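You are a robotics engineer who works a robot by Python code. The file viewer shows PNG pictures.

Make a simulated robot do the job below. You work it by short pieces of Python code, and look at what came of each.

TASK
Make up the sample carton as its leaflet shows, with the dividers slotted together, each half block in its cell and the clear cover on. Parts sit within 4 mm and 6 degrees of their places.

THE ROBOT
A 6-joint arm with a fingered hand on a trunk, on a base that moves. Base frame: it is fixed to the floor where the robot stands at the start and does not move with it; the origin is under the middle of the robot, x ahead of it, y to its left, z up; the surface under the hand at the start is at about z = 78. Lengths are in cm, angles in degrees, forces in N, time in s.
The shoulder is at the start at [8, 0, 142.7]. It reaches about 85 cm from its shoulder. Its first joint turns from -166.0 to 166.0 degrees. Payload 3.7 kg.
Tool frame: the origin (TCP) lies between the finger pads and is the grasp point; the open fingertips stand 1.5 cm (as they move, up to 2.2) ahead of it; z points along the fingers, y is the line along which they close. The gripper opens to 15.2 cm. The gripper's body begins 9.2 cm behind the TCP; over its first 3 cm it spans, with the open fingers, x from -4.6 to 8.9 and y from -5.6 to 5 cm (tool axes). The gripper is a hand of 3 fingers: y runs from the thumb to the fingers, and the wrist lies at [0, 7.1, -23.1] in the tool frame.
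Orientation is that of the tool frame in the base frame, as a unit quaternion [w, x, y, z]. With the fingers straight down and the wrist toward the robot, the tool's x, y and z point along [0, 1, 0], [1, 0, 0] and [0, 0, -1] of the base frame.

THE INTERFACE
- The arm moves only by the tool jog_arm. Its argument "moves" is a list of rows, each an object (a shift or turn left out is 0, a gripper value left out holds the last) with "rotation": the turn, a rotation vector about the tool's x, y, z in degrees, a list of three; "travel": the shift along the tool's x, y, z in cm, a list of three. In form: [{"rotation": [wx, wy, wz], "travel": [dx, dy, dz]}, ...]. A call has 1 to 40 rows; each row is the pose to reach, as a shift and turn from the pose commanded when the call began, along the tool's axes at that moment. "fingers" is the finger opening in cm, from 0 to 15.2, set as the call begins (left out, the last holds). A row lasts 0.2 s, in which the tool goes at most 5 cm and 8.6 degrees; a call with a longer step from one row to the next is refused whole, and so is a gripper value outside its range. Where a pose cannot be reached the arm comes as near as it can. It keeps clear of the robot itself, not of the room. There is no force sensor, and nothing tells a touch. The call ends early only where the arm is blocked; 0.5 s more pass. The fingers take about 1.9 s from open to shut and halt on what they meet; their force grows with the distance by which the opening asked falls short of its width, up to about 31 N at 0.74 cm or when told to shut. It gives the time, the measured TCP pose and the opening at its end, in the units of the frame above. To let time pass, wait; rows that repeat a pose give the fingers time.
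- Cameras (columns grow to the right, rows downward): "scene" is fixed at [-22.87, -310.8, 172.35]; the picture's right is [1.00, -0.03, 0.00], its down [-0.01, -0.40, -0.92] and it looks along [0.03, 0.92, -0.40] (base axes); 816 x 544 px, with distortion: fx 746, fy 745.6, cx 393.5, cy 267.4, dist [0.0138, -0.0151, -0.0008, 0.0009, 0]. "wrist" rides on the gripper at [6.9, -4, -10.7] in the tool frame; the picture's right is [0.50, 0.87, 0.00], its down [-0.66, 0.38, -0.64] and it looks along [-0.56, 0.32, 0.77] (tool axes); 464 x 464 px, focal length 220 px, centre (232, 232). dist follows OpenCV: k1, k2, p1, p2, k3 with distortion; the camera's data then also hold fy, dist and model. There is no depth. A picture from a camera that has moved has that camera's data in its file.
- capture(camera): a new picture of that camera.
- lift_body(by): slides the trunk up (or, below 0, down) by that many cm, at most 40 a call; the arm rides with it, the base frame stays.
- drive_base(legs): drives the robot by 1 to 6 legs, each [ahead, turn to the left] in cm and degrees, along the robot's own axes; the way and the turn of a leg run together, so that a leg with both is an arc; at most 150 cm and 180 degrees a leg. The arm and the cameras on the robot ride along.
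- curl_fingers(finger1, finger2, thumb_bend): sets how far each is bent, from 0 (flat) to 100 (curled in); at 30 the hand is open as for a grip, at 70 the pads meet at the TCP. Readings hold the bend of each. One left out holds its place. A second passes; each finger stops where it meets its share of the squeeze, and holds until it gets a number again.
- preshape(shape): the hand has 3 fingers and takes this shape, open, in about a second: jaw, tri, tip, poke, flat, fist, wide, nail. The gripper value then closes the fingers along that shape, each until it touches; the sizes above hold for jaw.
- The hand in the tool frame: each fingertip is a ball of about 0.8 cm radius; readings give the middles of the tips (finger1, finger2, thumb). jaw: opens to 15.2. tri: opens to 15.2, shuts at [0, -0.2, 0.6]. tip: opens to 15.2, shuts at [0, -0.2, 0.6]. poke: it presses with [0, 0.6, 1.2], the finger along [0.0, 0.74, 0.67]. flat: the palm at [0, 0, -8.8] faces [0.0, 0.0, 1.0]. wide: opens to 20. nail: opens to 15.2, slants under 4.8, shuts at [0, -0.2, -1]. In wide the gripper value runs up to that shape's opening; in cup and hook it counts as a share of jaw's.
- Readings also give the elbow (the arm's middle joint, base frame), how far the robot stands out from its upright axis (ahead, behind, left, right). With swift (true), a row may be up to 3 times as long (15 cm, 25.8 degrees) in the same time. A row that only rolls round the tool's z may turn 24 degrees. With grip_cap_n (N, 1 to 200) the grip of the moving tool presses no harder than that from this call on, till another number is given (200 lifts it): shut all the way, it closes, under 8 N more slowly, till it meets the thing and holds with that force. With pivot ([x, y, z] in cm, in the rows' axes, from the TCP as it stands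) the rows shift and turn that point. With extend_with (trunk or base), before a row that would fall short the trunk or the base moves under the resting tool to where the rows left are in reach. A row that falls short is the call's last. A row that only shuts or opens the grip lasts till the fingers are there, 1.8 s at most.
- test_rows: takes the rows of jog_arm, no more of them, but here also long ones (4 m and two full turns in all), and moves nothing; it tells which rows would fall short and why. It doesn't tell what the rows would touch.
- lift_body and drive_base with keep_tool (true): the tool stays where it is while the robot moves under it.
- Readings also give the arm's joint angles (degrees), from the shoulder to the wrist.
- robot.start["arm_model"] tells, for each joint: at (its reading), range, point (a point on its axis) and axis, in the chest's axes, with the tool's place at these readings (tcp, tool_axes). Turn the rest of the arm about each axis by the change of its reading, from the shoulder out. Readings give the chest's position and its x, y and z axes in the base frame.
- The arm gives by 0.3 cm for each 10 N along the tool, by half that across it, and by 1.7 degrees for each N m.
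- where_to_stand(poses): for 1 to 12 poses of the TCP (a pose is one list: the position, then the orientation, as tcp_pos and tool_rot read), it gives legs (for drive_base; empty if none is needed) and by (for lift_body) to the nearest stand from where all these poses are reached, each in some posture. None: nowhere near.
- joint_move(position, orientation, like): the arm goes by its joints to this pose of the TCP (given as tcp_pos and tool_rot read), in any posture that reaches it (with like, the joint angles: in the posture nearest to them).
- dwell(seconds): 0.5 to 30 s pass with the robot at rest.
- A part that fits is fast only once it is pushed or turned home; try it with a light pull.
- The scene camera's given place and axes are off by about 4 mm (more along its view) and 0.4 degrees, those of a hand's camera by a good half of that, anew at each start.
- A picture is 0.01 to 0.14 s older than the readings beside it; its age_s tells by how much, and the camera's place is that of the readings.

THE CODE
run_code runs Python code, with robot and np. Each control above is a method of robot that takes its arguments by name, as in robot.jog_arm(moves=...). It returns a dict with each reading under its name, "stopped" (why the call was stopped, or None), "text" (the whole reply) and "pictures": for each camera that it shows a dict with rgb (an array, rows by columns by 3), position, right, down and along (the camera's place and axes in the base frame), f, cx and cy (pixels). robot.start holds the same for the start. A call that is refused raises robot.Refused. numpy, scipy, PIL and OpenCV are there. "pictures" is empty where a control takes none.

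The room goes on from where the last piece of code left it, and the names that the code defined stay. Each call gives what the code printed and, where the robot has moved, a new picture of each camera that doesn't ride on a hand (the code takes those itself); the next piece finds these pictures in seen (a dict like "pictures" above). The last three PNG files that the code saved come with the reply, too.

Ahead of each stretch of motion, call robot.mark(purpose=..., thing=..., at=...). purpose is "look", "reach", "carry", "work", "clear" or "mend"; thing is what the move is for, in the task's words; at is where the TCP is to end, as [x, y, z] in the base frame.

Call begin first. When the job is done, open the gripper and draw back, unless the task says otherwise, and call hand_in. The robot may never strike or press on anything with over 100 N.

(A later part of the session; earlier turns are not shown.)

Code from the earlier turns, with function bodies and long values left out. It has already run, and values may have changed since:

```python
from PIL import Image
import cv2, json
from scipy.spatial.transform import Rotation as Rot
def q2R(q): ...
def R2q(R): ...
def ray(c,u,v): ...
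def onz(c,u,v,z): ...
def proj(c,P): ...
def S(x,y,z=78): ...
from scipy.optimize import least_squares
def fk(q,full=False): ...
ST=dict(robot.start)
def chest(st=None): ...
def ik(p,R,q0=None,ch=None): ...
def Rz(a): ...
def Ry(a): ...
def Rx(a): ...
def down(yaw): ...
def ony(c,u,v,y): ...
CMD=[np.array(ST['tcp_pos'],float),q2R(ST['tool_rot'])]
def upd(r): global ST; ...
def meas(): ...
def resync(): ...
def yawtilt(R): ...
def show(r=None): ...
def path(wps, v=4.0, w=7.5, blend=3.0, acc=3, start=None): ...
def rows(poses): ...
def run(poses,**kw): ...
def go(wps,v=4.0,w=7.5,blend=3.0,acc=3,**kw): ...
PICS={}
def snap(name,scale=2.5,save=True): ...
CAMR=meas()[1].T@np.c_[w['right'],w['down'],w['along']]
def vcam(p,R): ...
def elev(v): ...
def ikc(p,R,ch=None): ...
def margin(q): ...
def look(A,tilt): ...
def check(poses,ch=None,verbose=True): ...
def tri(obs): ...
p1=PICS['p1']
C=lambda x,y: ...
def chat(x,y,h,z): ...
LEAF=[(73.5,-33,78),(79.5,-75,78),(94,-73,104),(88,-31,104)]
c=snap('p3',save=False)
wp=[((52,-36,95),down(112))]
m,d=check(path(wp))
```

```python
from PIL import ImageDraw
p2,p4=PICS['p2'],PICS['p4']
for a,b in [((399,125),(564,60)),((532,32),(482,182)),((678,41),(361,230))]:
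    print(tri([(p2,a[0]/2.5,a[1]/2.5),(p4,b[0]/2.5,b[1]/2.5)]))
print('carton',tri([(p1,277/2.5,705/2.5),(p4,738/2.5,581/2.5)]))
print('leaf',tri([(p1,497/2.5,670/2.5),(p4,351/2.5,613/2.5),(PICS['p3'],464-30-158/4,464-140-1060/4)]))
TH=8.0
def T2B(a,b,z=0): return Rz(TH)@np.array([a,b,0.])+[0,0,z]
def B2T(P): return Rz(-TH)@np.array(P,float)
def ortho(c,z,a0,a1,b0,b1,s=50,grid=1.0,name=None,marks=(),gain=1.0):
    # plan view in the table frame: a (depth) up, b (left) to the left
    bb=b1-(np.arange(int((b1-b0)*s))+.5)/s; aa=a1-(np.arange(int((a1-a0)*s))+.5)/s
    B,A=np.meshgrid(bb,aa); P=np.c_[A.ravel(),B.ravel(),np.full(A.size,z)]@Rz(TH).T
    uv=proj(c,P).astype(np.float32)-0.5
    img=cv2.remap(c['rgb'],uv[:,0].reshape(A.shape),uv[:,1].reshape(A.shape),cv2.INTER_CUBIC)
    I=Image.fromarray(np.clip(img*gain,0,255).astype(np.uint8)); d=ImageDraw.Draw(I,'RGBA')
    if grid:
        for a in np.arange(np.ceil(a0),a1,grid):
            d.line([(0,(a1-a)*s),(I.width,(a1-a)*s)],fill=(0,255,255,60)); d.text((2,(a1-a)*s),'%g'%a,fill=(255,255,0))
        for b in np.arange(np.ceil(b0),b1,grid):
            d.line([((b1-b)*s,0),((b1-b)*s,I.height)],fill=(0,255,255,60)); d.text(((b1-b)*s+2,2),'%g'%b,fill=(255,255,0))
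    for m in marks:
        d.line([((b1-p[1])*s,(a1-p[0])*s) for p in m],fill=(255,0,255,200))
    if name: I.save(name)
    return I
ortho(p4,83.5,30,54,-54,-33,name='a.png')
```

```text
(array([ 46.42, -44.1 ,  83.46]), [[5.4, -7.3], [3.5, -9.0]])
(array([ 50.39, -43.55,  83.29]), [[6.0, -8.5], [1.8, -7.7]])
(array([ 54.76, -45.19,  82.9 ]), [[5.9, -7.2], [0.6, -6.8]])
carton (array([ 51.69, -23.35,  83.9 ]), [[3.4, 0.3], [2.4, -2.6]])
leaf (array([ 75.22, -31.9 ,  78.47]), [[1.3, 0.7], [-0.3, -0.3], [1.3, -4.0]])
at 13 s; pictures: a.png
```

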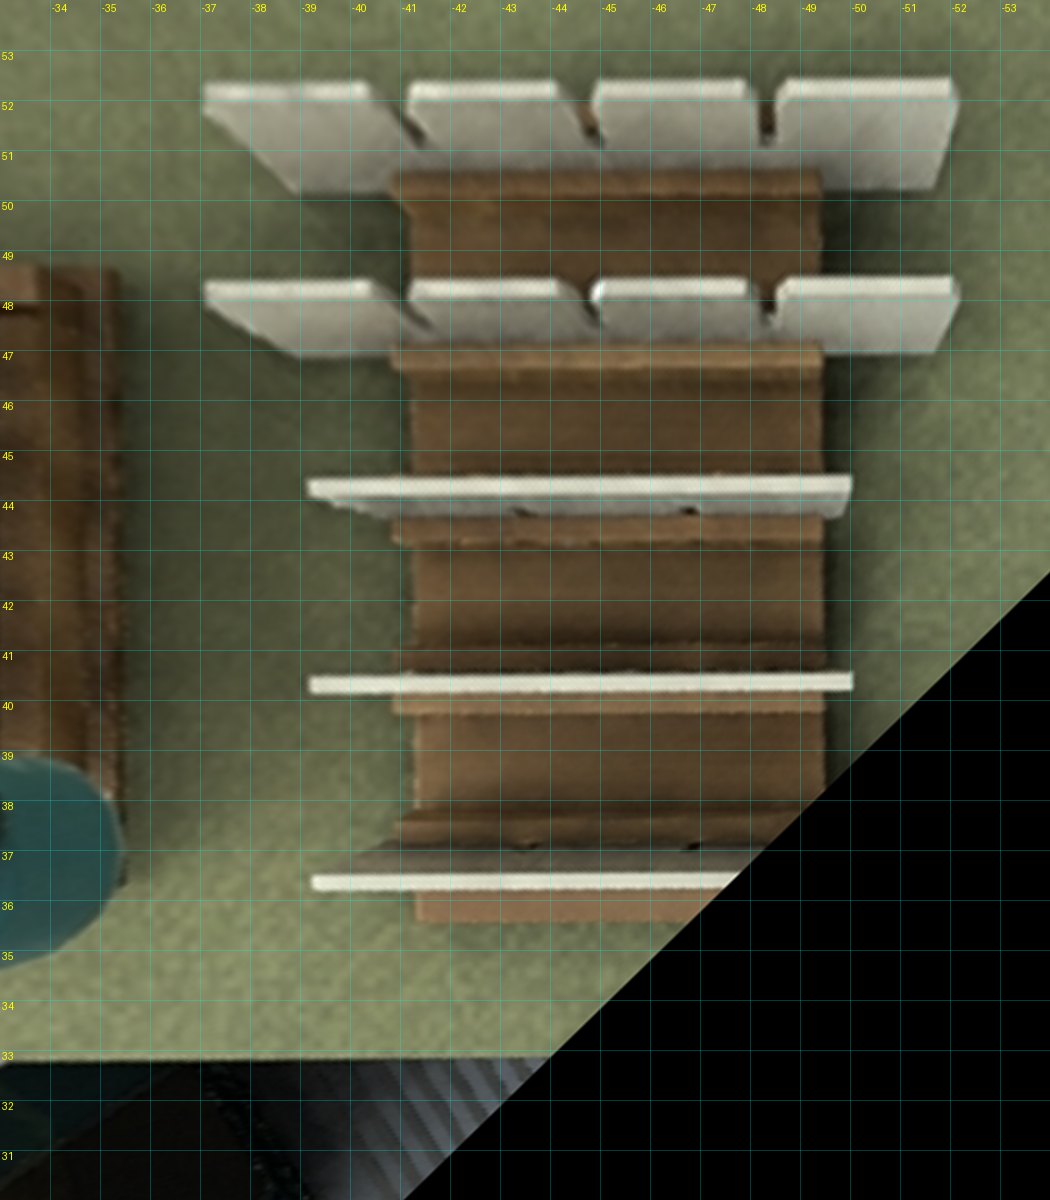

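```python
I1=ortho(p2,78,30,76,-62,-38,s=25,grid=2); I2=ortho(p4,78,30,76,-62,-38,s=25,grid=2); I3=ortho(PICS['p3'],78,30,76,-62,-38,s=25,grid=2)
I=Image.new('RGB',(1800,I1.height)); I.paste(I1,(0,0)); I.paste(I2,(600,0)); I.paste(I3,(1200,0)); I.save('a.png')
for n in ('start','p1','p2','p3','p4'):
    c=PICS[n]; p,R=c['tcp']; print(n,c['position'],R.T@(c['position']-p),np.degrees(Rot.from_matrix(R.T@np.c_[c['right'],c['down'],c['along']]@CAMR.T).as_rotvec()),c['f'],c['age_s'])
r=robot.capture(camera='wrist'); print(r['text']); c=r['pictures']['wrist']; print(c['position'],np.abs(c['rgb'].astype(float)-p4['rgb']).mean())
```

```text
start [38.71 10.6  90.48] [  6.81  -4.05 -10.8 ] [ 0.  0. -0.] 220.3 0.048
p1 [ 40.34   8.3  100.55] [  6.79  -4.16 -10.73] [0.06 0.11 0.07] 220.3 0.048
p2 [ 43.81 -37.64 100.57] [  6.78  -3.96 -10.59] [0.02 0.09 0.07] 220.3 0.046
p3 [ 52.07 -49.41 101.23] [  6.88  -4.02 -10.68] [0.07 0.1  0.13] 220.3 0.041
p4 [ 47.38 -42.72 105.5 ] [  6.99  -4.15 -10.52] [ 0.06 -0.06  0.07] 220.3 0.049
taken
[ 47.38 -42.72 105.5 ] 1.1563258645461751
at 13 s; pictures: a.png
```

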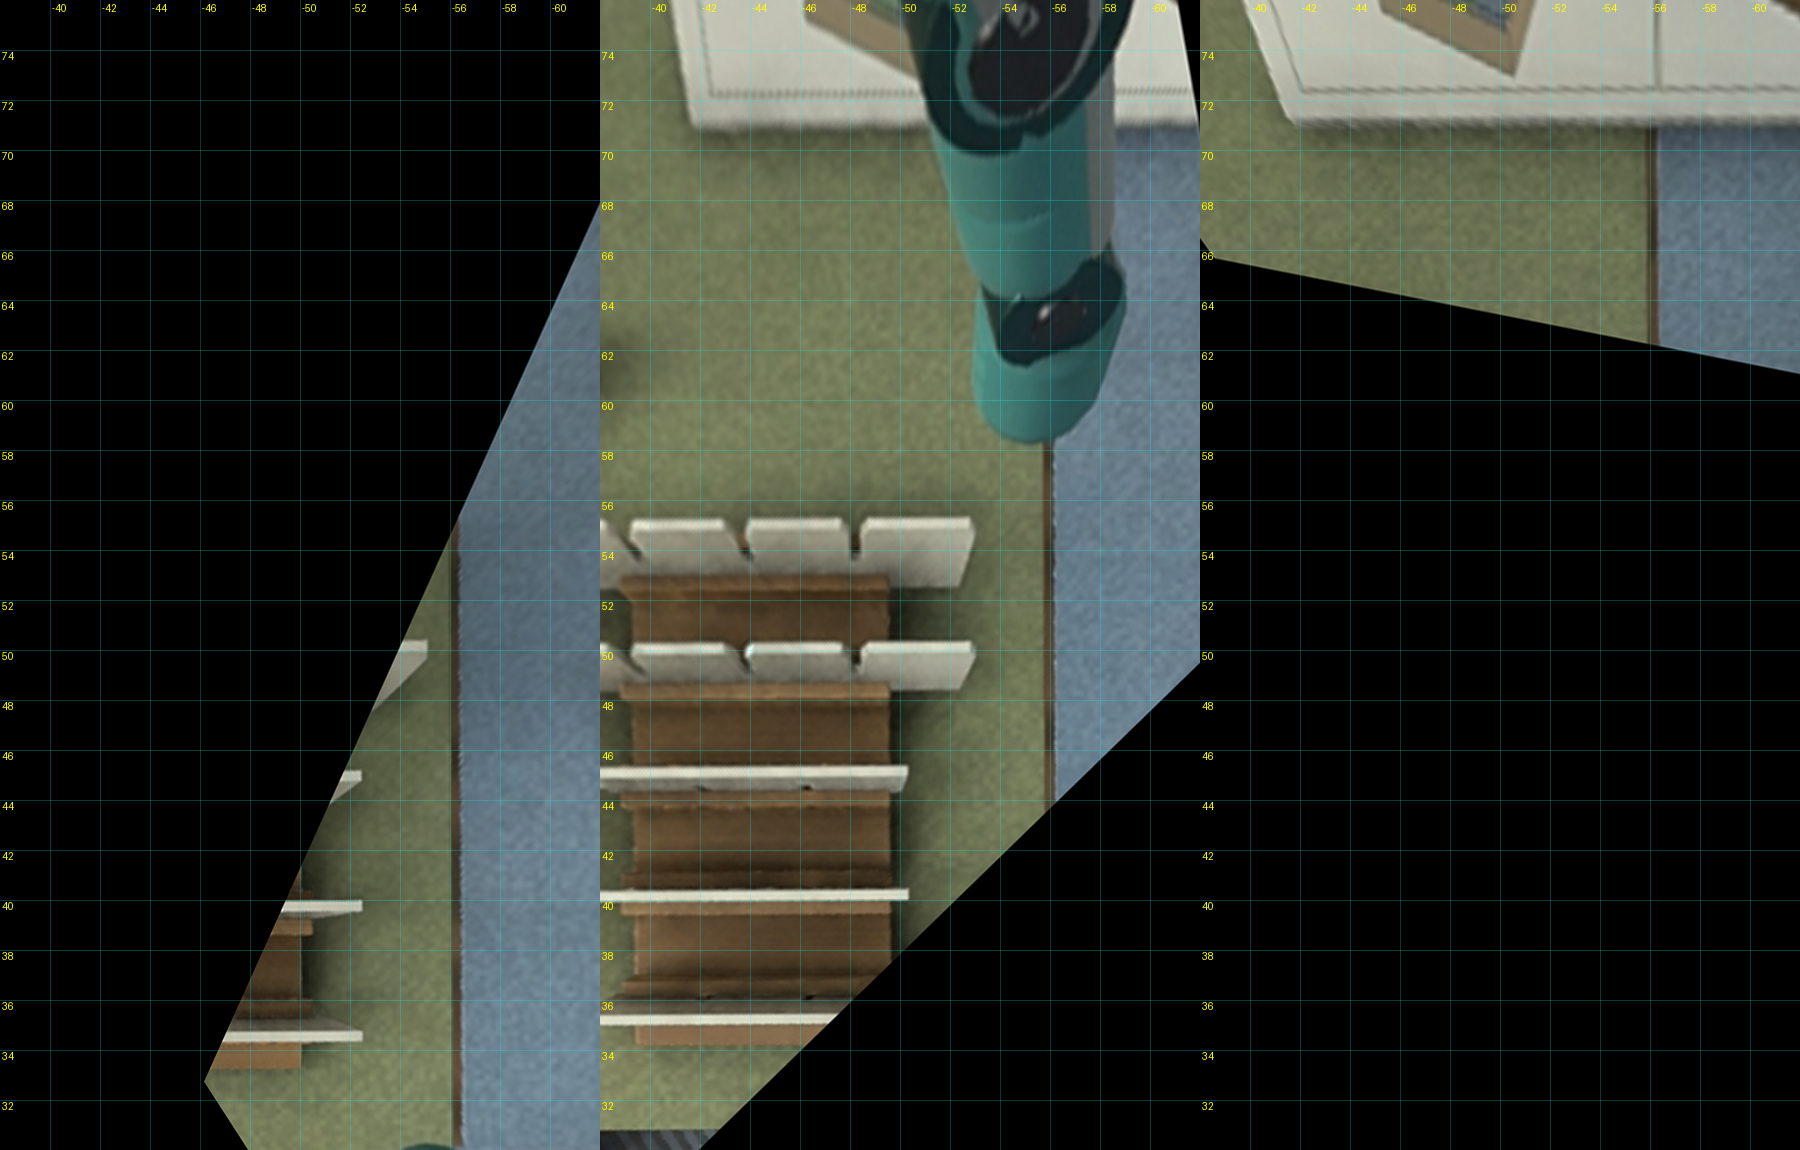

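```python
def rawortho(c,z,a0,a1,b0,b1,s,mask=None):
    bb=b1-(np.arange(int(round((b1-b0)*s)))+.5)/s; aa=a1-(np.arange(int(round((a1-a0)*s)))+.5)/s
    B,A=np.meshgrid(bb,aa); P=np.c_[A.ravel(),B.ravel(),np.full(A.size,z)]@Rz(TH).T
    uv=proj(c,P).astype(np.float32)-0.5
    uv[(P-c['position'])@c['along']<1]=-99
    U,V=uv[:,0].reshape(A.shape),uv[:,1].reshape(A.shape)
    img=cv2.remap(c['rgb'].astype(np.float32),U,V,cv2.INTER_CUBIC)
    m=cv2.remap(np.ones((464,464),np.float32) if mask is None else mask.astype(np.float32),U,V,cv2.INTER_LINEAR)>0.99
    return img,m
def matmask(c):
    h=cv2.cvtColor(cv2.GaussianBlur(c['rgb'],(0,0),1),cv2.COLOR_RGB2HSV).astype(int)
    g=(h[...,0]>30)&(h[...,0]<48)&(h[...,1]>45)&(h[...,1]<130)
    b=(h[...,0]>98)&(h[...,0]<112)&(h[...,1]>60)&(h[...,1]<130)&(h[...,2]>100)
    return cv2.erode((g|b).astype(np.uint8),np.ones((3,3)))
def texmatch(c1,c2,z=78,rng=(33,75,-70,12),s=10,hw=14,sr=13,thr=0.55,step=1.5):
    a0,a1,b0,b1=rng; O=[]
    for c in (c1,c2):
        img,m=rawortho(c,z,a0,a1,b0,b1,s,matmask(c)); g=np.log(img.mean(2).clip(1))
        mf=m.astype(np.float32); lp=cv2.GaussianBlur(g*mf,(0,0),4)/(cv2.GaussianBlur(mf,(0,0),4)+1e-6)
        O.append((cv2.GaussianBlur((g-lp)*mf,(0,0),1.0),m))
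    out=[];H,W=O[0][1].shape
    for i in range(hw+sr,H-hw-sr,int(step*s)):
        for j in range(hw+sr,W-hw-sr,int(step*s)):
            if not O[0][1][i-hw:i+hw+1,j-hw:j+hw+1].all() or O[1][1][i-hw:i+hw+1,j-hw:j+hw+1].mean()<.7: continue
            r=cv2.matchTemplate(O[1][0][i-hw-sr:i+hw+sr+1,j-hw-sr:j+hw+sr+1],O[0][0][i-hw:i+hw+1,j-hw:j+hw+1],cv2.TM_CCOEFF_NORMED)
            y,x=np.unravel_index(r.argmax(),r.shape)
            if r[y,x]<thr or min(x,y)==0 or max(x,y)==2*sr: continue
            dy=y-sr+.5*(r[y-1,x]-r[y+1,x])/(r[y-1,x]-2*r[y,x]+r[y+1,x]); dx=x-sr+.5*(r[y,x-1]-r[y,x+1])/(r[y,x-1]-2*r[y,x]+r[y,x+1])
            P1=T2B(a1-(i+.5)/s,b1-(j+.5)/s,z);P2=T2B(a1-(i+dy+.5)/s,b1-(j+dx+.5)/s,z)
            out.append(np.r_[proj(c1,P1)[0],proj(c2,P2)[0],r[y,x],B2T(P1)[:2],B2T(P2-P1)[:2]])
    return np.array(out)
import itertools
MT={}
for a,b in itertools.combinations(['start','p1','p2','p3','p4'],2):
    m=texmatch(PICS[a],PICS[b],thr=0.5)
    if len(m): MT[a,b]=m; print(a,b,len(m),'ncc',np.median(m[:,4]).round(2),'at',m[:,5:7].mean(0),'shift',np.median(m[:,7:],0),'mad',np.median(np.abs(m[:,7:]-np.median(m[:,7:],0)),0))
```

```text
start p1 62 ncc 0.87 at [48.06 -7.95] shift [-0.24  0.11] mad [0.03 0.03]
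start p4 14 ncc 0.7 at [ 53.82 -15.18] shift [0.62 0.35] mad [0.01 0.07]
p1 p3 3 ncc 0.52 at [ 66.25 -44.75] shift [ 1.2  -0.05] mad [0.02 0.02]
p1 p4 54 ncc 0.75 at [ 56.42 -27.94] shift [1.   0.16] mad [0.03 0.02]
p2 p4 1 ncc 0.82 at [ 42.25 -53.75] shift [1.01 0.25] mad [0. 0.]
p3 p4 18 ncc 0.88 at [ 68.17 -44.25] shift [-0.03  0.07] mad [0.02 0.05]
at 13 s; pictures: none, as the robot has not moved
```

```python
CAMP=np.array([6.88,-4.02,-10.68])
def camA(c): return np.c_[c['right'],c['down'],c['along']]
def ortho_R(A):
    u,_,vt=np.linalg.svd(A); return u@vt
CAMR=ortho_R(np.mean([c['tcp'][1].T@camA(c) for c in PICS.values()],0))
def toolpose(c):
    # mean of the two independent readings of the tool's pose
    p,R=c['tcp']; R2=ortho_R(camA(c))@CAMR.T; Rm=ortho_R(R+R2)
    return (p+(c['position']-Rm@CAMP))/2,Rm
def mk(c,mount,d=None,pose=None):
    p,R=pose or toolpose(c)
    if d is not None: p=p+d[:3]; R=Rot.from_rotvec(np.radians(d[3:])).as_matrix()@R
    A=R@CAMR@Rot.from_rotvec(np.radians(mount[3:6])).as_matrix()
    o=dict(c); o.update(position=p+R@(CAMP+CAMR@mount[:3]),right=A[:,0],down=A[:,1],along=A[:,2],pose=(p,R)); return o
def onzv(c,uv,z):
    uv=np.atleast_2d(uv); d=np.c_[(uv[:,0]-c['cx'])/c['f'],(uv[:,1]-c['cy'])/c['f'],np.ones(len(uv))]@camA(c).T
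    return c['position']+d*((z-c['position'][2])/d[:,2])[:,None]
def calib(names,MT,extra=None,ne=0,e0=()):
    n=len(names)
    def f(x):
        m=x[:6]; zt=x[6]; D=x[7:7+6*n].reshape(n,6); cs={k:mk(PICS[k],m,D[i]) for i,k in enumerate(names)}
        r=[m[:3]/0.3,m[3:]/0.3,[(zt-78)/0.5],(D[:,:3]/0.06).ravel(),(D[:,3:]/0.08).ravel()]
        for (a,b),M in MT.items():
            if a in cs and b in cs and len(M)>=1:
                r.append(((onzv(cs[a],M[:,:2],zt)-onzv(cs[b],M[:,2:4],zt))[:,:2]/0.03/max(1,np.sqrt(len(M)/25))).ravel())
        if extra: r.append(extra(cs,m,x[7+6*n:]))
        return np.concatenate(r)
    s=least_squares(f,np.r_[np.zeros(6),78,np.zeros(6*n),e0],loss='soft_l1',f_scale=1.5)
    cov=np.linalg.inv(s.jac.T@s.jac); x=s.x
    print('mount',x[:6],'+-',np.sqrt(np.diag(cov))[:6],'zt %.2f +- %.2f'%(x[6],np.sqrt(cov[6,6])),'rms',np.sqrt(np.mean(s.fun**2)).round(2))
    D=x[7:7+6*n].reshape(n,6)
    return x[:6],x[6],{k:mk(PICS[k],x[:6],D[i]) for i,k in enumerate(names)},D,x[7+6*n:]
MT.pop(('p1','p3'))
MOUNT,ZT,CS,D,_=calib(['start','p1','p2','p3','p4'],MT); print(D)
c=CS['start']; p,R=c['pose']; uv=proj(c,p+c['tips']@R.T); print(uv)
I=Image.fromarray(c['rgb']).resize((464*3,464*3),Image.BICUBIC); d=ImageDraw.Draw(I)
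for (u,v),t in zip(uv,c['tips']):
    rr=0.8*220.3/((p+R@t-c['position'])@c['along'])*3; d.ellipse([u*3-rr,v*3-rr,u*3+rr,v*3+rr],outline=(255,0,0))
I.crop((0,300,1392,1100)).save('a.png')
```

```text
mount [ 0.22 -0.38 -0.18  0.06  0.27 -0.05] +- [0.06 0.1  0.08 0.06 0.07 0.06] zt 77.84 +- 0.15 rms 0.54
[[-0.04 -0.02 -0.01  0.01  0.01 -0.03]
 [ 0.02  0.01  0.04 -0.03 -0.04  0.04]
 [ 0.03  0.01  0.    0.01 -0.01  0.  ]
 [-0.01 -0.03 -0.04 -0.02  0.01 -0.02]
 [-0.    0.03  0.01  0.01  0.   -0.  ]]
Traceback (most recent call last):
  File "code20", line 36, in <module>
    c=CS['start']; p,R=c['pose']; uv=proj(c,p+c['tips']@R.T); print(uv)
                                              ~^^^^^^^^
KeyError: 'tips'
at 13 s; pictures: none, as the robot has not moved
```

```python
def tipov(c,name,box=(0,100,464,370),s=3):
    p,R=c['pose']; uv=proj(c,p+c['tips']@R.T)
    I=Image.fromarray(c['rgb']).resize((464*s,464*s),Image.BICUBIC); d=ImageDraw.Draw(I)
    for (u,v),t in zip(uv,c['tips']):
        d0=p+R@t-c['position']; d0/=np.linalg.norm(d0); e1=np.cross(d0,[0.1,0.2,1]); e1/=np.linalg.norm(e1); e2=np.cross(d0,e1)
        th=np.linspace(0,6.3,40); ring=proj(c,p+R@t+0.8*(np.cos(th)[:,None]*e1+np.sin(th)[:,None]*e2))
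        d.line([tuple(x) for x in ring*s],fill=(255,0,0))
    I.crop(tuple(int(b*s) for b in box)).save(name); return uv
print(tipov(CS['p1'],'a.png'))
p1,p2,p4=CS['p1'],CS['p2'],CS['p4']
for a,b in [((399,125),(564,60)),((532,32),(482,182)),((678,41),(361,230))]:
    print(tri([(p2,a[0]/2.5,a[1]/2.5),(p4,b[0]/2.5,b[1]/2.5)]))
print('carton',tri([(p1,277/2.5,705/2.5),(p4,738/2.5,581/2.5)]))
I1=ortho(p2,83.2,34,54,-54,-46,s=60); I2=ortho(p4,83.2,34,54,-54,-35,s=60)
I=Image.new('RGB',(I1.width+I2.width,I1.height)); I.paste(I2,(0,0)); I.paste(I1,(I2.width,0)); I.save('b.png')
```

```text
[[369.25 155.12]
 [228.09 296.27]
 [ 85.28 153.82]]
(array([ 46.4 , -43.96,  83.36]), [[0.3, -0.4], [0.2, -0.4]])
(array([ 50.31, -43.34,  83.39]), [[0.4, -0.6], [0.1, -0.6]])
(array([ 54.63, -44.93,  83.04]), [[0.4, -0.4], [0.0, -0.4]])
carton (array([ 51.62, -22.99,  83.65]), [[-0.0, -0.0], [-0.0, 0.0]])
at 13 s; pictures: a.png, b.png
```

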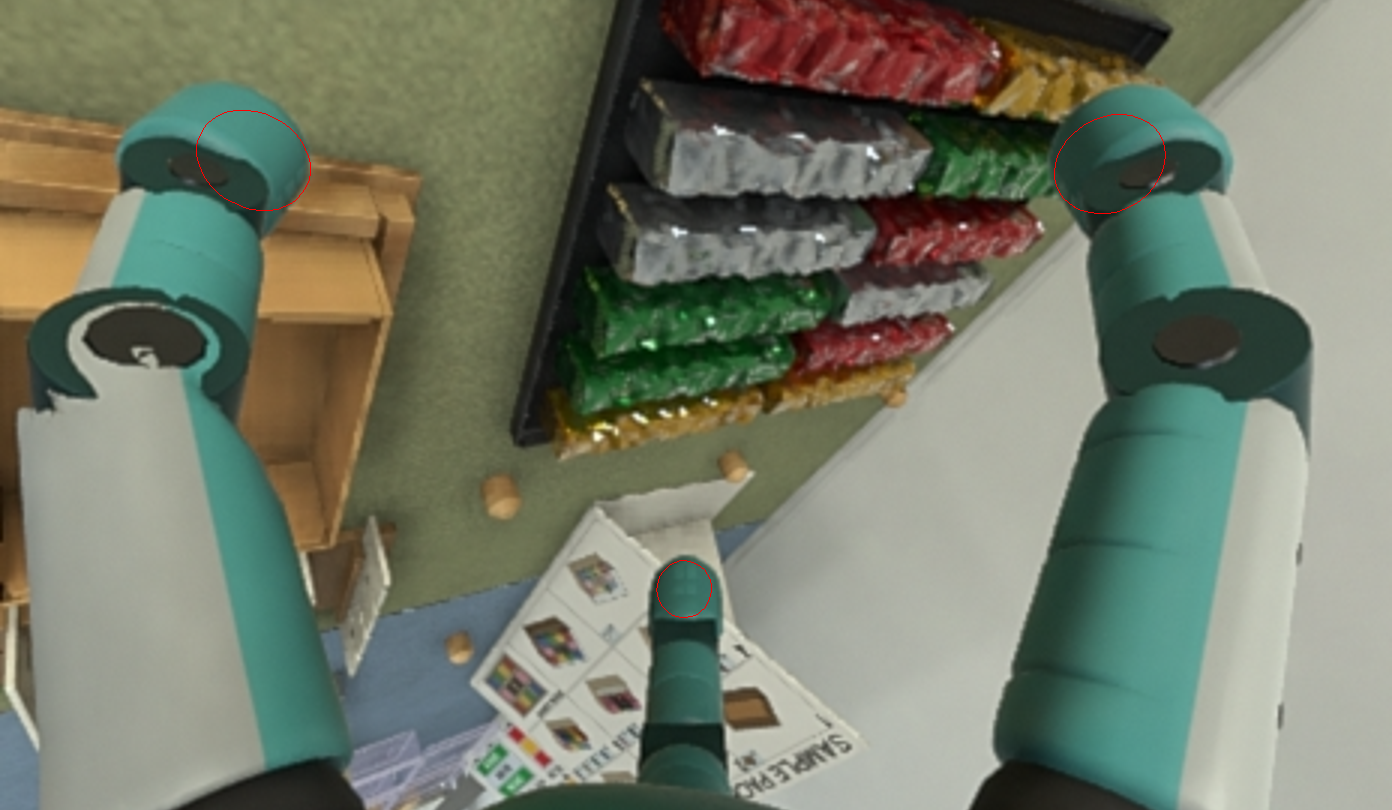

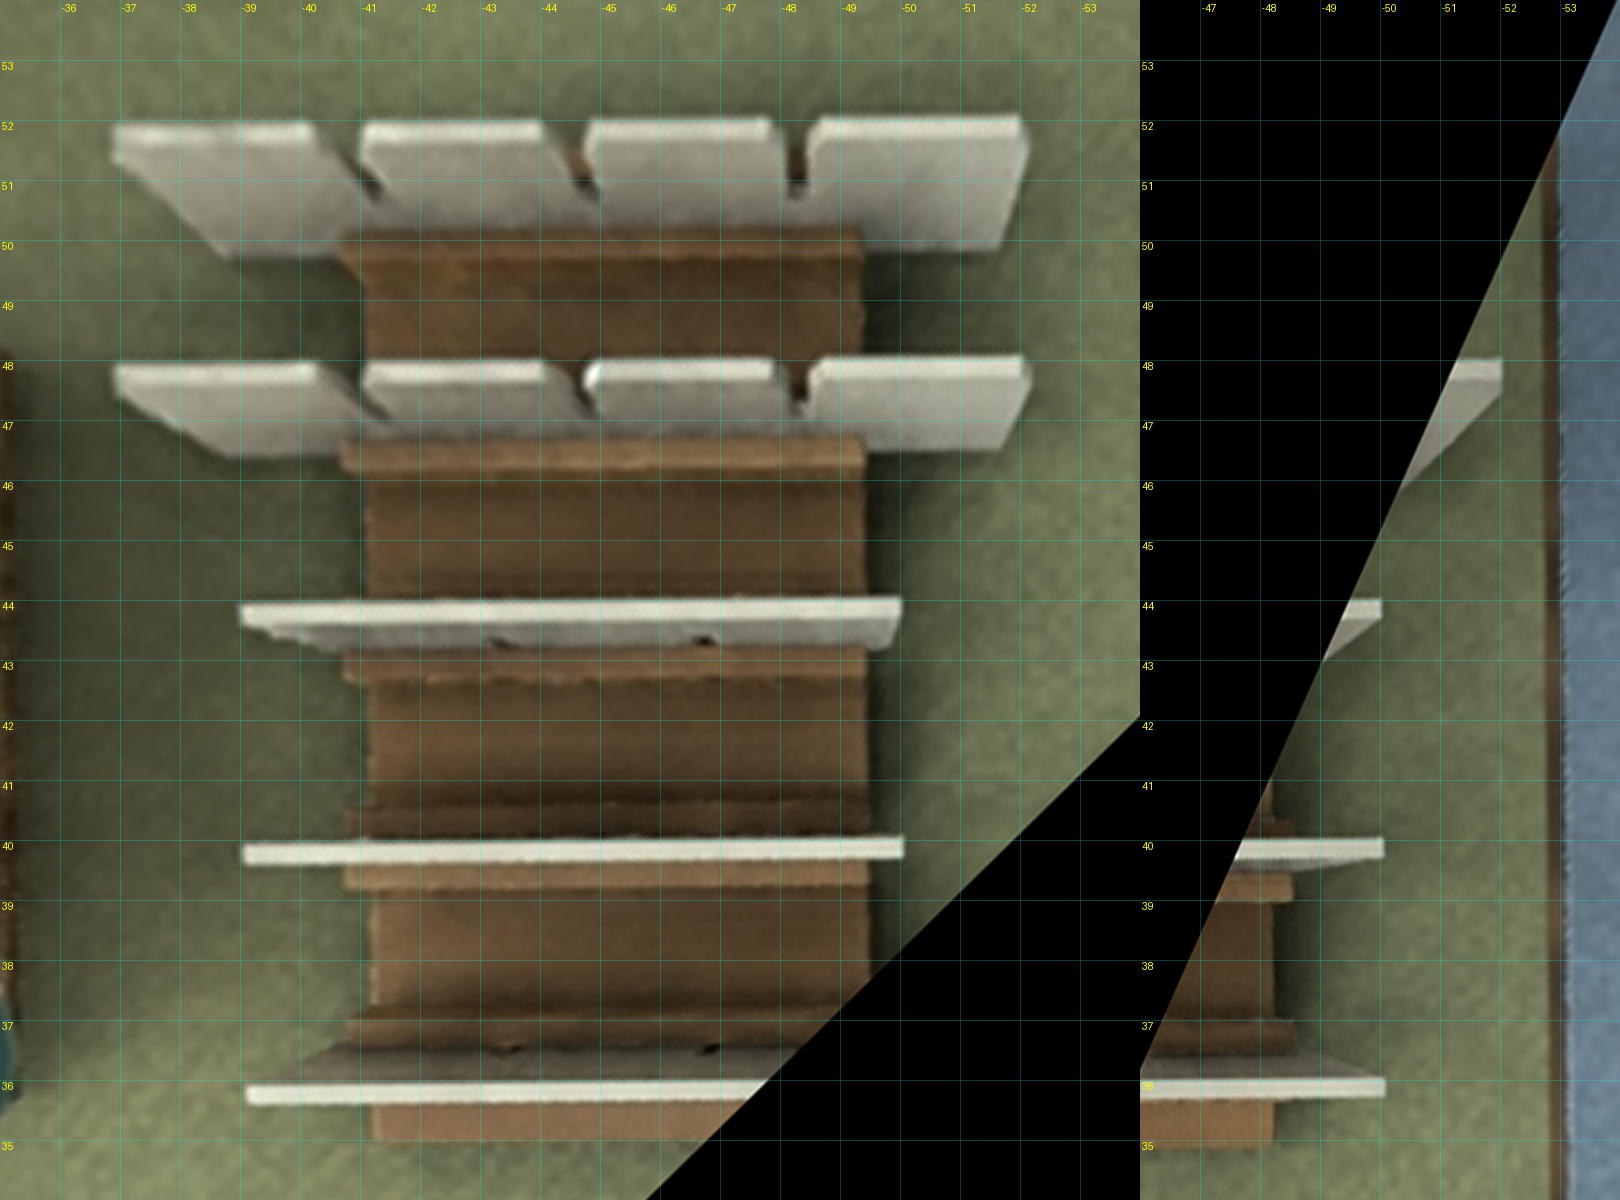

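```python
DIVB=[T2B(a,-44.5,83.2) for a in (35.82,39.83,43.83,47.85,51.87)]
TH=8.6
DIV=[B2T(p) for p in DIVB]; print(DIV)
def cam(name,**k):
    c=snap(name,save=False); c['cmd']=(CMD[0].copy(),CMD[1].copy()); c['q']=list(ST['joint angles']); CS[name]=mk(c,MOUNT); return CS[name]
def big(c,name,box=(0,0,464,380),s=3):
    Image.fromarray(c['rgb']).crop(box).resize((int((box[2]-box[0])*s),int((box[3]-box[1])*s)),Image.BICUBIC).save(name)
def showT():
    p,R=meas(); print('T meas',B2T(p),'cmd',B2T(CMD[0]),'tips',[B2T(p+R@np.array(t)).round(2).tolist() for t in ST['fingertips']],'bend',ST['bend'])
wp=[(T2B(DIV[4][0]+0.35,DIV[4][1],87),down(TH+120))]
m,d=check(path(wp))
if m>2:
    robot.mark(purpose='reach',thing='long divider',at=list(T2B(DIV[4][0]+0.35,DIV[4][1],82.5)))
    go(wp,v=1.6,fingers=2.6); showT(); c=cam('p5'); tipov(c,'a.png',box=(0,0,464,380))
```

```text
[array([ 35.35, -44.87,  83.2 ]), array([ 39.36, -44.91,  83.2 ]), array([ 43.36, -44.96,  83.2 ]), array([ 47.38, -45.  ,  83.2 ]), array([ 51.4 , -45.04,  83.2 ])]
n 5 min margin 34.2 at 4 dmax 54.2 end [ -30.   17.    0.   67.  -26.  -52. -138.]
t 15.2 stop None p [ 58.25 -36.87  86.94] d [ 0.35 -0.07 -0.06] yaw 128.4 zax [0.07 0.15] dR [ 0.15 -0.07 -0.17] open 3.33 q [-30.3, 17.3, 0.0, 67.1, -25.7, -51.9, -137.8] elb [29.32, -22.85, 116.06]
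T meas [ 52.08 -45.17  86.94] cmd [ 51.75 -45.04  87.  ] tips [[49.79, -45.25, 86.29], [53.23, -43.23, 86.31], [53.41, -47.44, 86.36]] bend [63.0, 63.0, 60.0]
at 15 s; pictures: scene, a.png
```

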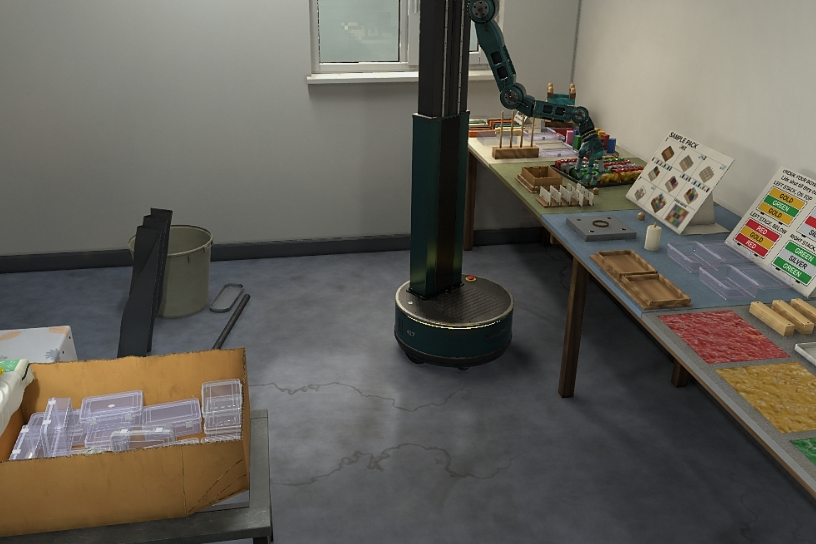

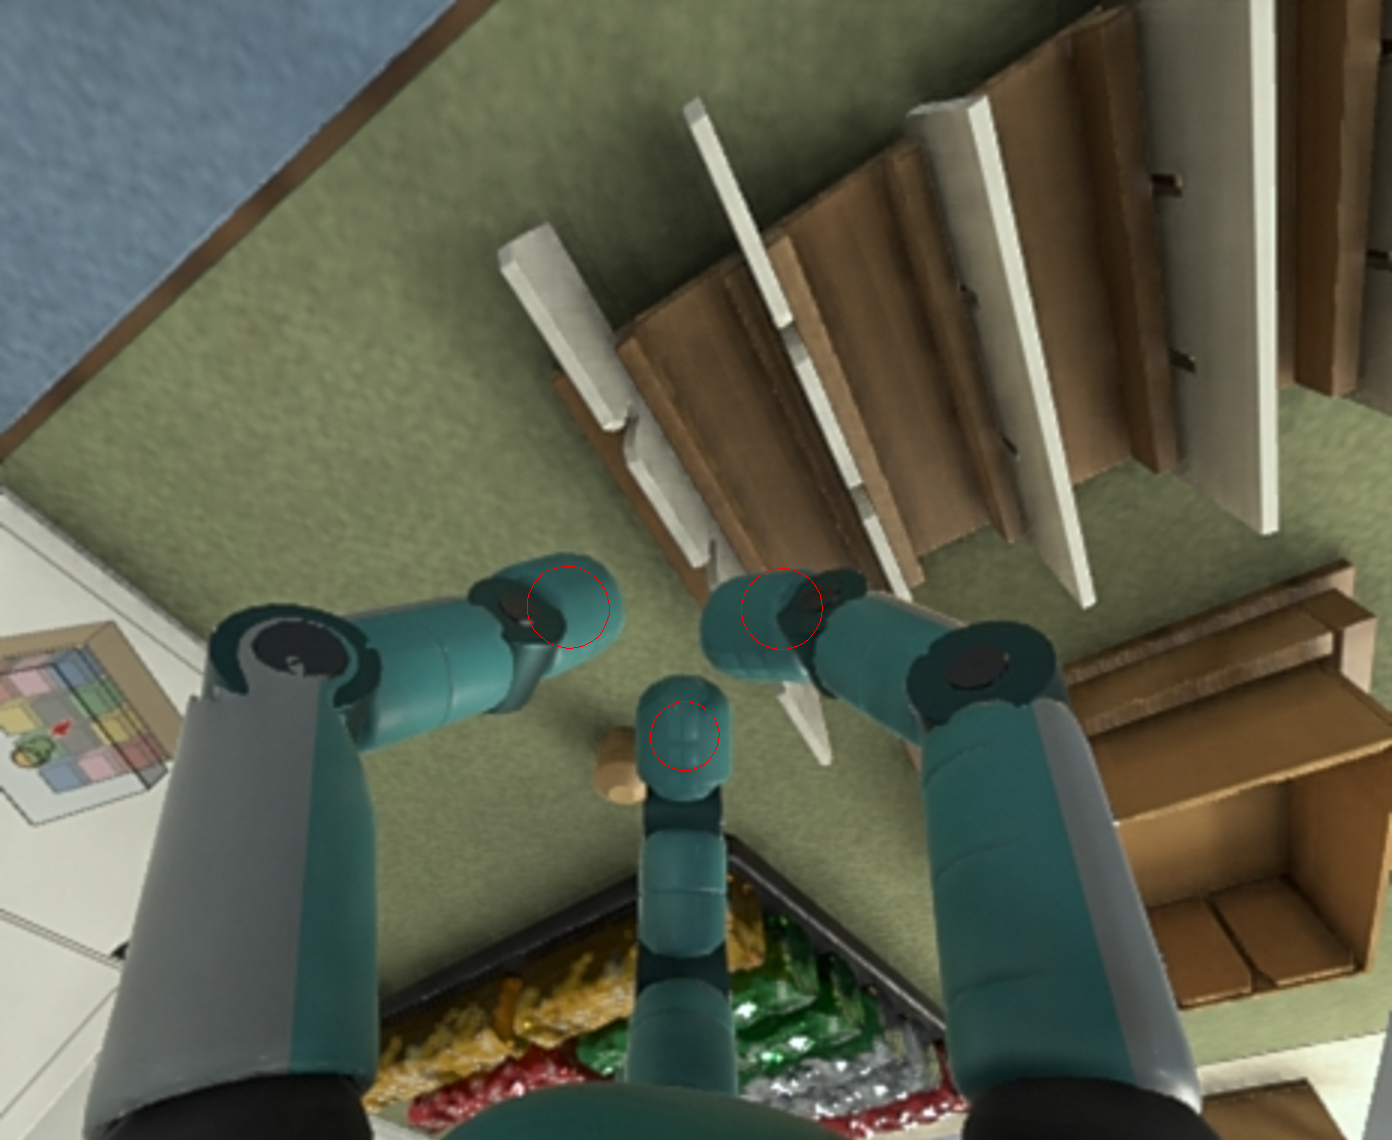

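```python
r=robot.capture(camera='wrist'); print(r.keys())
r=robot.test_rows(moves=[dict(travel=[0,0,0])]); print(r['text']); print(r.keys())
r=upd(robot.dwell(seconds=0.5)); show(); showT(); print(ST['fingertips'])
c=cam('p5'); tipov(c,'a.png',box=(50,150,400,330),s=4)
s=robot.capture(camera='scene')['pictures']['scene']
Image.fromarray(s['rgb']).crop((560,120,630,215)).resize((70*12,95*12),Image.BICUBIC).save('b.png')
print(c['position'],c['pose'][0])
```

```text
dict_keys(['stopped', 'text', 'taken', 'pictures'])
every row is in reach
fingertips at the last pose, as now bent (base frame): [[56.9, -37.1, 86.7], [58.5, -35.8, 86.7], [59.4, -38.6, 86.6]]
dict_keys(['stopped', 'text', 'every row is in reach', 'fingertips at the last pose, as now bent (base frame)', 'pictures'])
t 15.9 stop None p [ 58.26 -36.89  86.93] d [ 0.36 -0.09 -0.07] yaw 128.4 zax [0.07 0.15] dR [ 0.15 -0.07 -0.17] open 2.55 q [-30.3, 17.4, 0.0, 67.0, -25.7, -51.8, -137.7] elb [29.32, -22.85, 116.06]
T meas [ 52.09 -45.19  86.93] cmd [ 51.75 -45.04  87.  ] tips [[50.4, -45.32, 86.45], [53.01, -43.78, 86.45], [53.15, -46.88, 86.45]] bend [66.0, 66.0, 63.0]
[[1.53, 0.72, 0.48], [-1.5, 0.76, 0.48], [-0.08, -2.0, 0.48]]
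[ 54.9  -44.72  97.42] [ 58.15 -36.98  86.87]
at 16 s; pictures: scene, a.png, b.png
```

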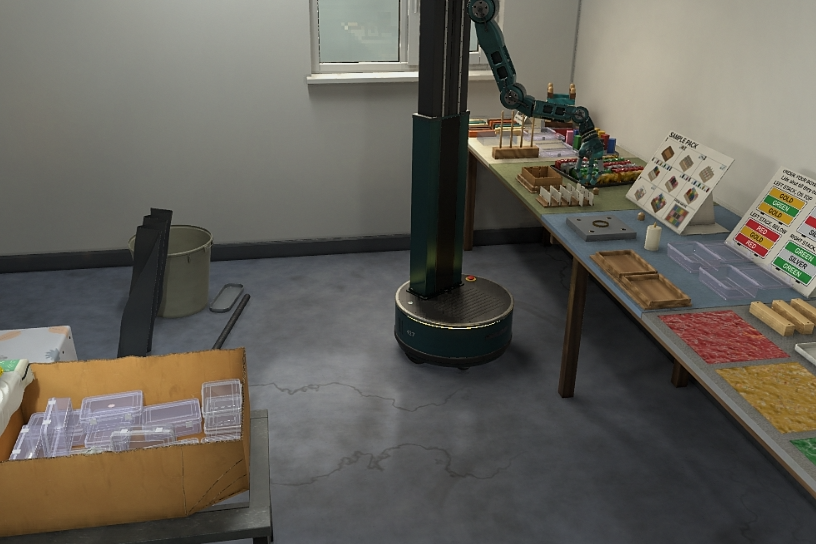

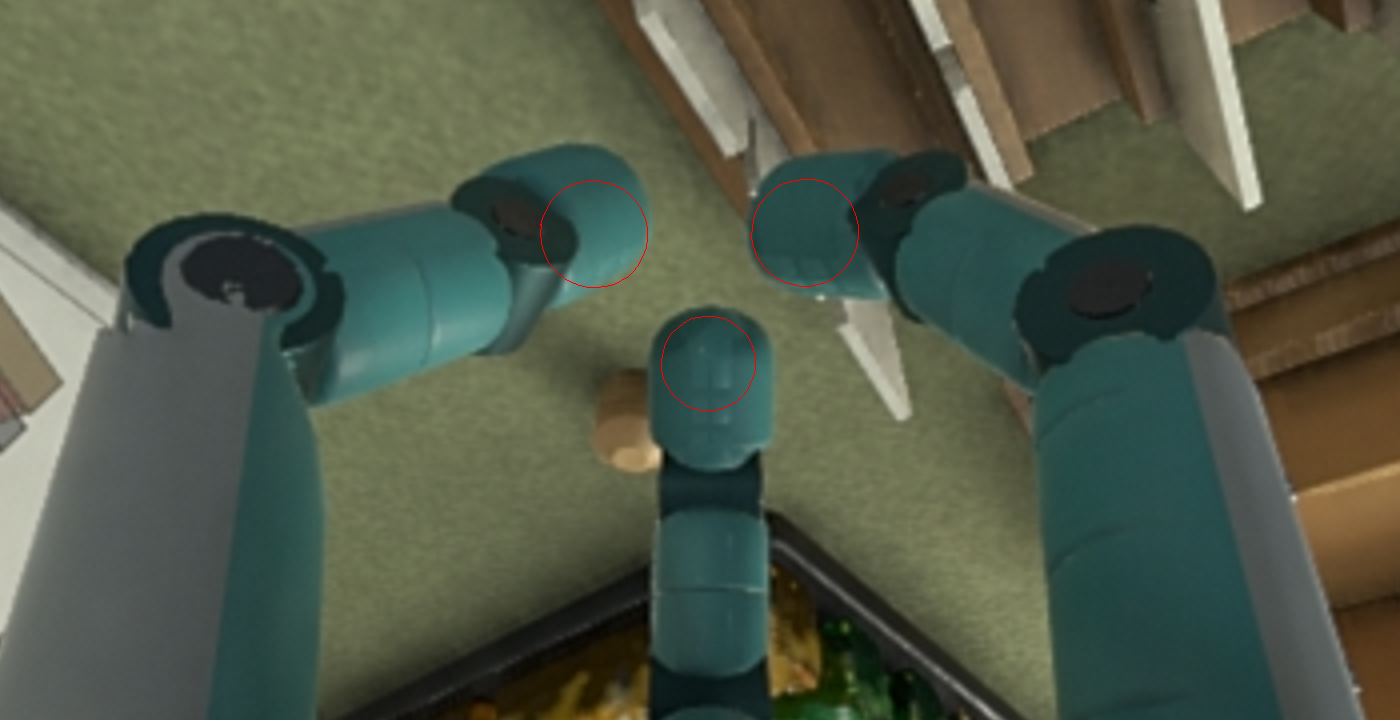

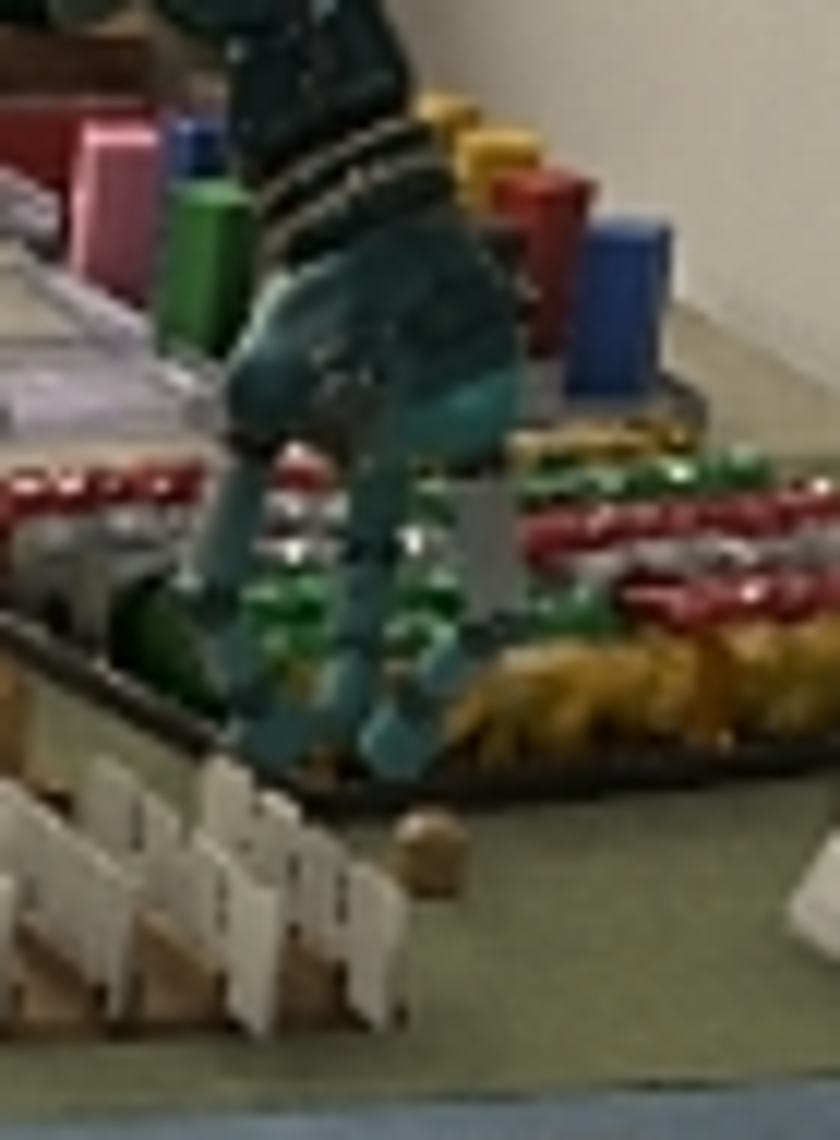

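```python
c=CS['p5']; p,R=c['pose']
def infinger(c,u,v,az,off):
    p,R=c['pose']; o=R.T@(c['position']-p); d=R.T@ray(c,u,v)
    e=np.array([np.cos(np.radians(az)),np.sin(np.radians(az)),0]); n=np.array([-e[1],e[0],0]); 
    if n@o<0: n=-n
    P=o+d*(off-n@o)/(n@d); return np.array([P@e,P[2]])
F=lambda x,y:(50+x/4,150+y/4)
for nm,pt,az,off in [('th knuckle',(245,280),-90,1.0),('th distal',(515,220),-90,1.0),('f1 knuckle',(1110,286),30,1.0),('f1 distal',(905,187),30,1.0),('f1 distal rim',(965,165),30,1.0),('f1 rim low',(930,152),30,1.0),('f1 tip low',(800,152),30,0.4),('f1 mid outer',(1040,205),30,0.8),('f1 kn outer',(1212,265),30,1.0),('th tip low',(580,143),-90,0.4),('th rim',(452,200),-90,1.0)]:
    print(nm,infinger(c,*F(*pt),az,off))
def elevview(c,axis,val,h0,h1,z0,z1,s=80,name=None,grid=1.0,gain=1.0):
    hh=h1-(np.arange(int((h1-h0)*s))+.5)/s; zz=z1-(np.arange(int((z1-z0)*s))+.5)/s
    H,Z=np.meshgrid(hh,zz); V=np.full(H.size,val)
    P=(np.c_[V,H.ravel(),Z.ravel()] if axis=='a' else np.c_[H.ravel(),V,Z.ravel()])@Rz(TH).T
    uv=proj(c,P).astype(np.float32)-0.5
    img=cv2.remap(c['rgb'],uv[:,0].reshape(H.shape),uv[:,1].reshape(H.shape),cv2.INTER_CUBIC)
    I=Image.fromarray(np.clip(img*gain,0,255).astype(np.uint8)); d=ImageDraw.Draw(I,'RGBA')
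    for a in np.arange(np.ceil(z0),z1,grid): d.line([(0,(z1-a)*s),(I.width,(z1-a)*s)],fill=(0,255,255,60)); d.text((2,(z1-a)*s),'%g'%a,fill=(255,255,0))
    for b in np.arange(np.ceil(h0),h1,grid): d.line([((h1-b)*s,0),((h1-b)*s,I.height)],fill=(0,255,255,60)); d.text(((h1-b)*s+2,2),'%g'%b,fill=(255,255,0))
    if name: I.save(name)
    return I
def stack(Is,name,horiz=False):
    if horiz:
        I=Image.new('RGB',(sum(i.width for i in Is),max(i.height for i in Is))); x=0
        for i in Is: I.paste(i,(x,0)); x+=i.width
    else:
        I=Image.new('RGB',(max(i.width for i in Is),sum(i.height for i in Is))); y=0
        for i in Is: I.paste(i,(0,y)); y+=i.height
    I.save(name)
stack([elevview(CS['p4'],'a',51.25,-54,-36,77,85,s=70),elevview(c,'a',39.51,-54,-36,77,85,s=70)],'a.png')
for n in ('p4','p5'): CS[n]['rgb']=PICS[n]['rgb']
ortho(c,83.2,34,54,-54,-22,s=50,name='b.png')
```

```text
th knuckle [ 5.39 -4.16]
th distal [ 3.3  -1.56]
f1 knuckle [ 4.98 -3.96]
f1 distal [ 3.42 -0.88]
f1 distal rim [ 4.19 -1.  ]
f1 rim low [ 3.85 -0.37]
f1 tip low [1.87 2.39]
f1 mid outer [ 4.76 -2.09]
f1 kn outer [ 5.8 -4.2]
th tip low [2.66 1.95]
th rim [ 4.05 -1.71]
at 16 s; pictures: a.png, b.png
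```

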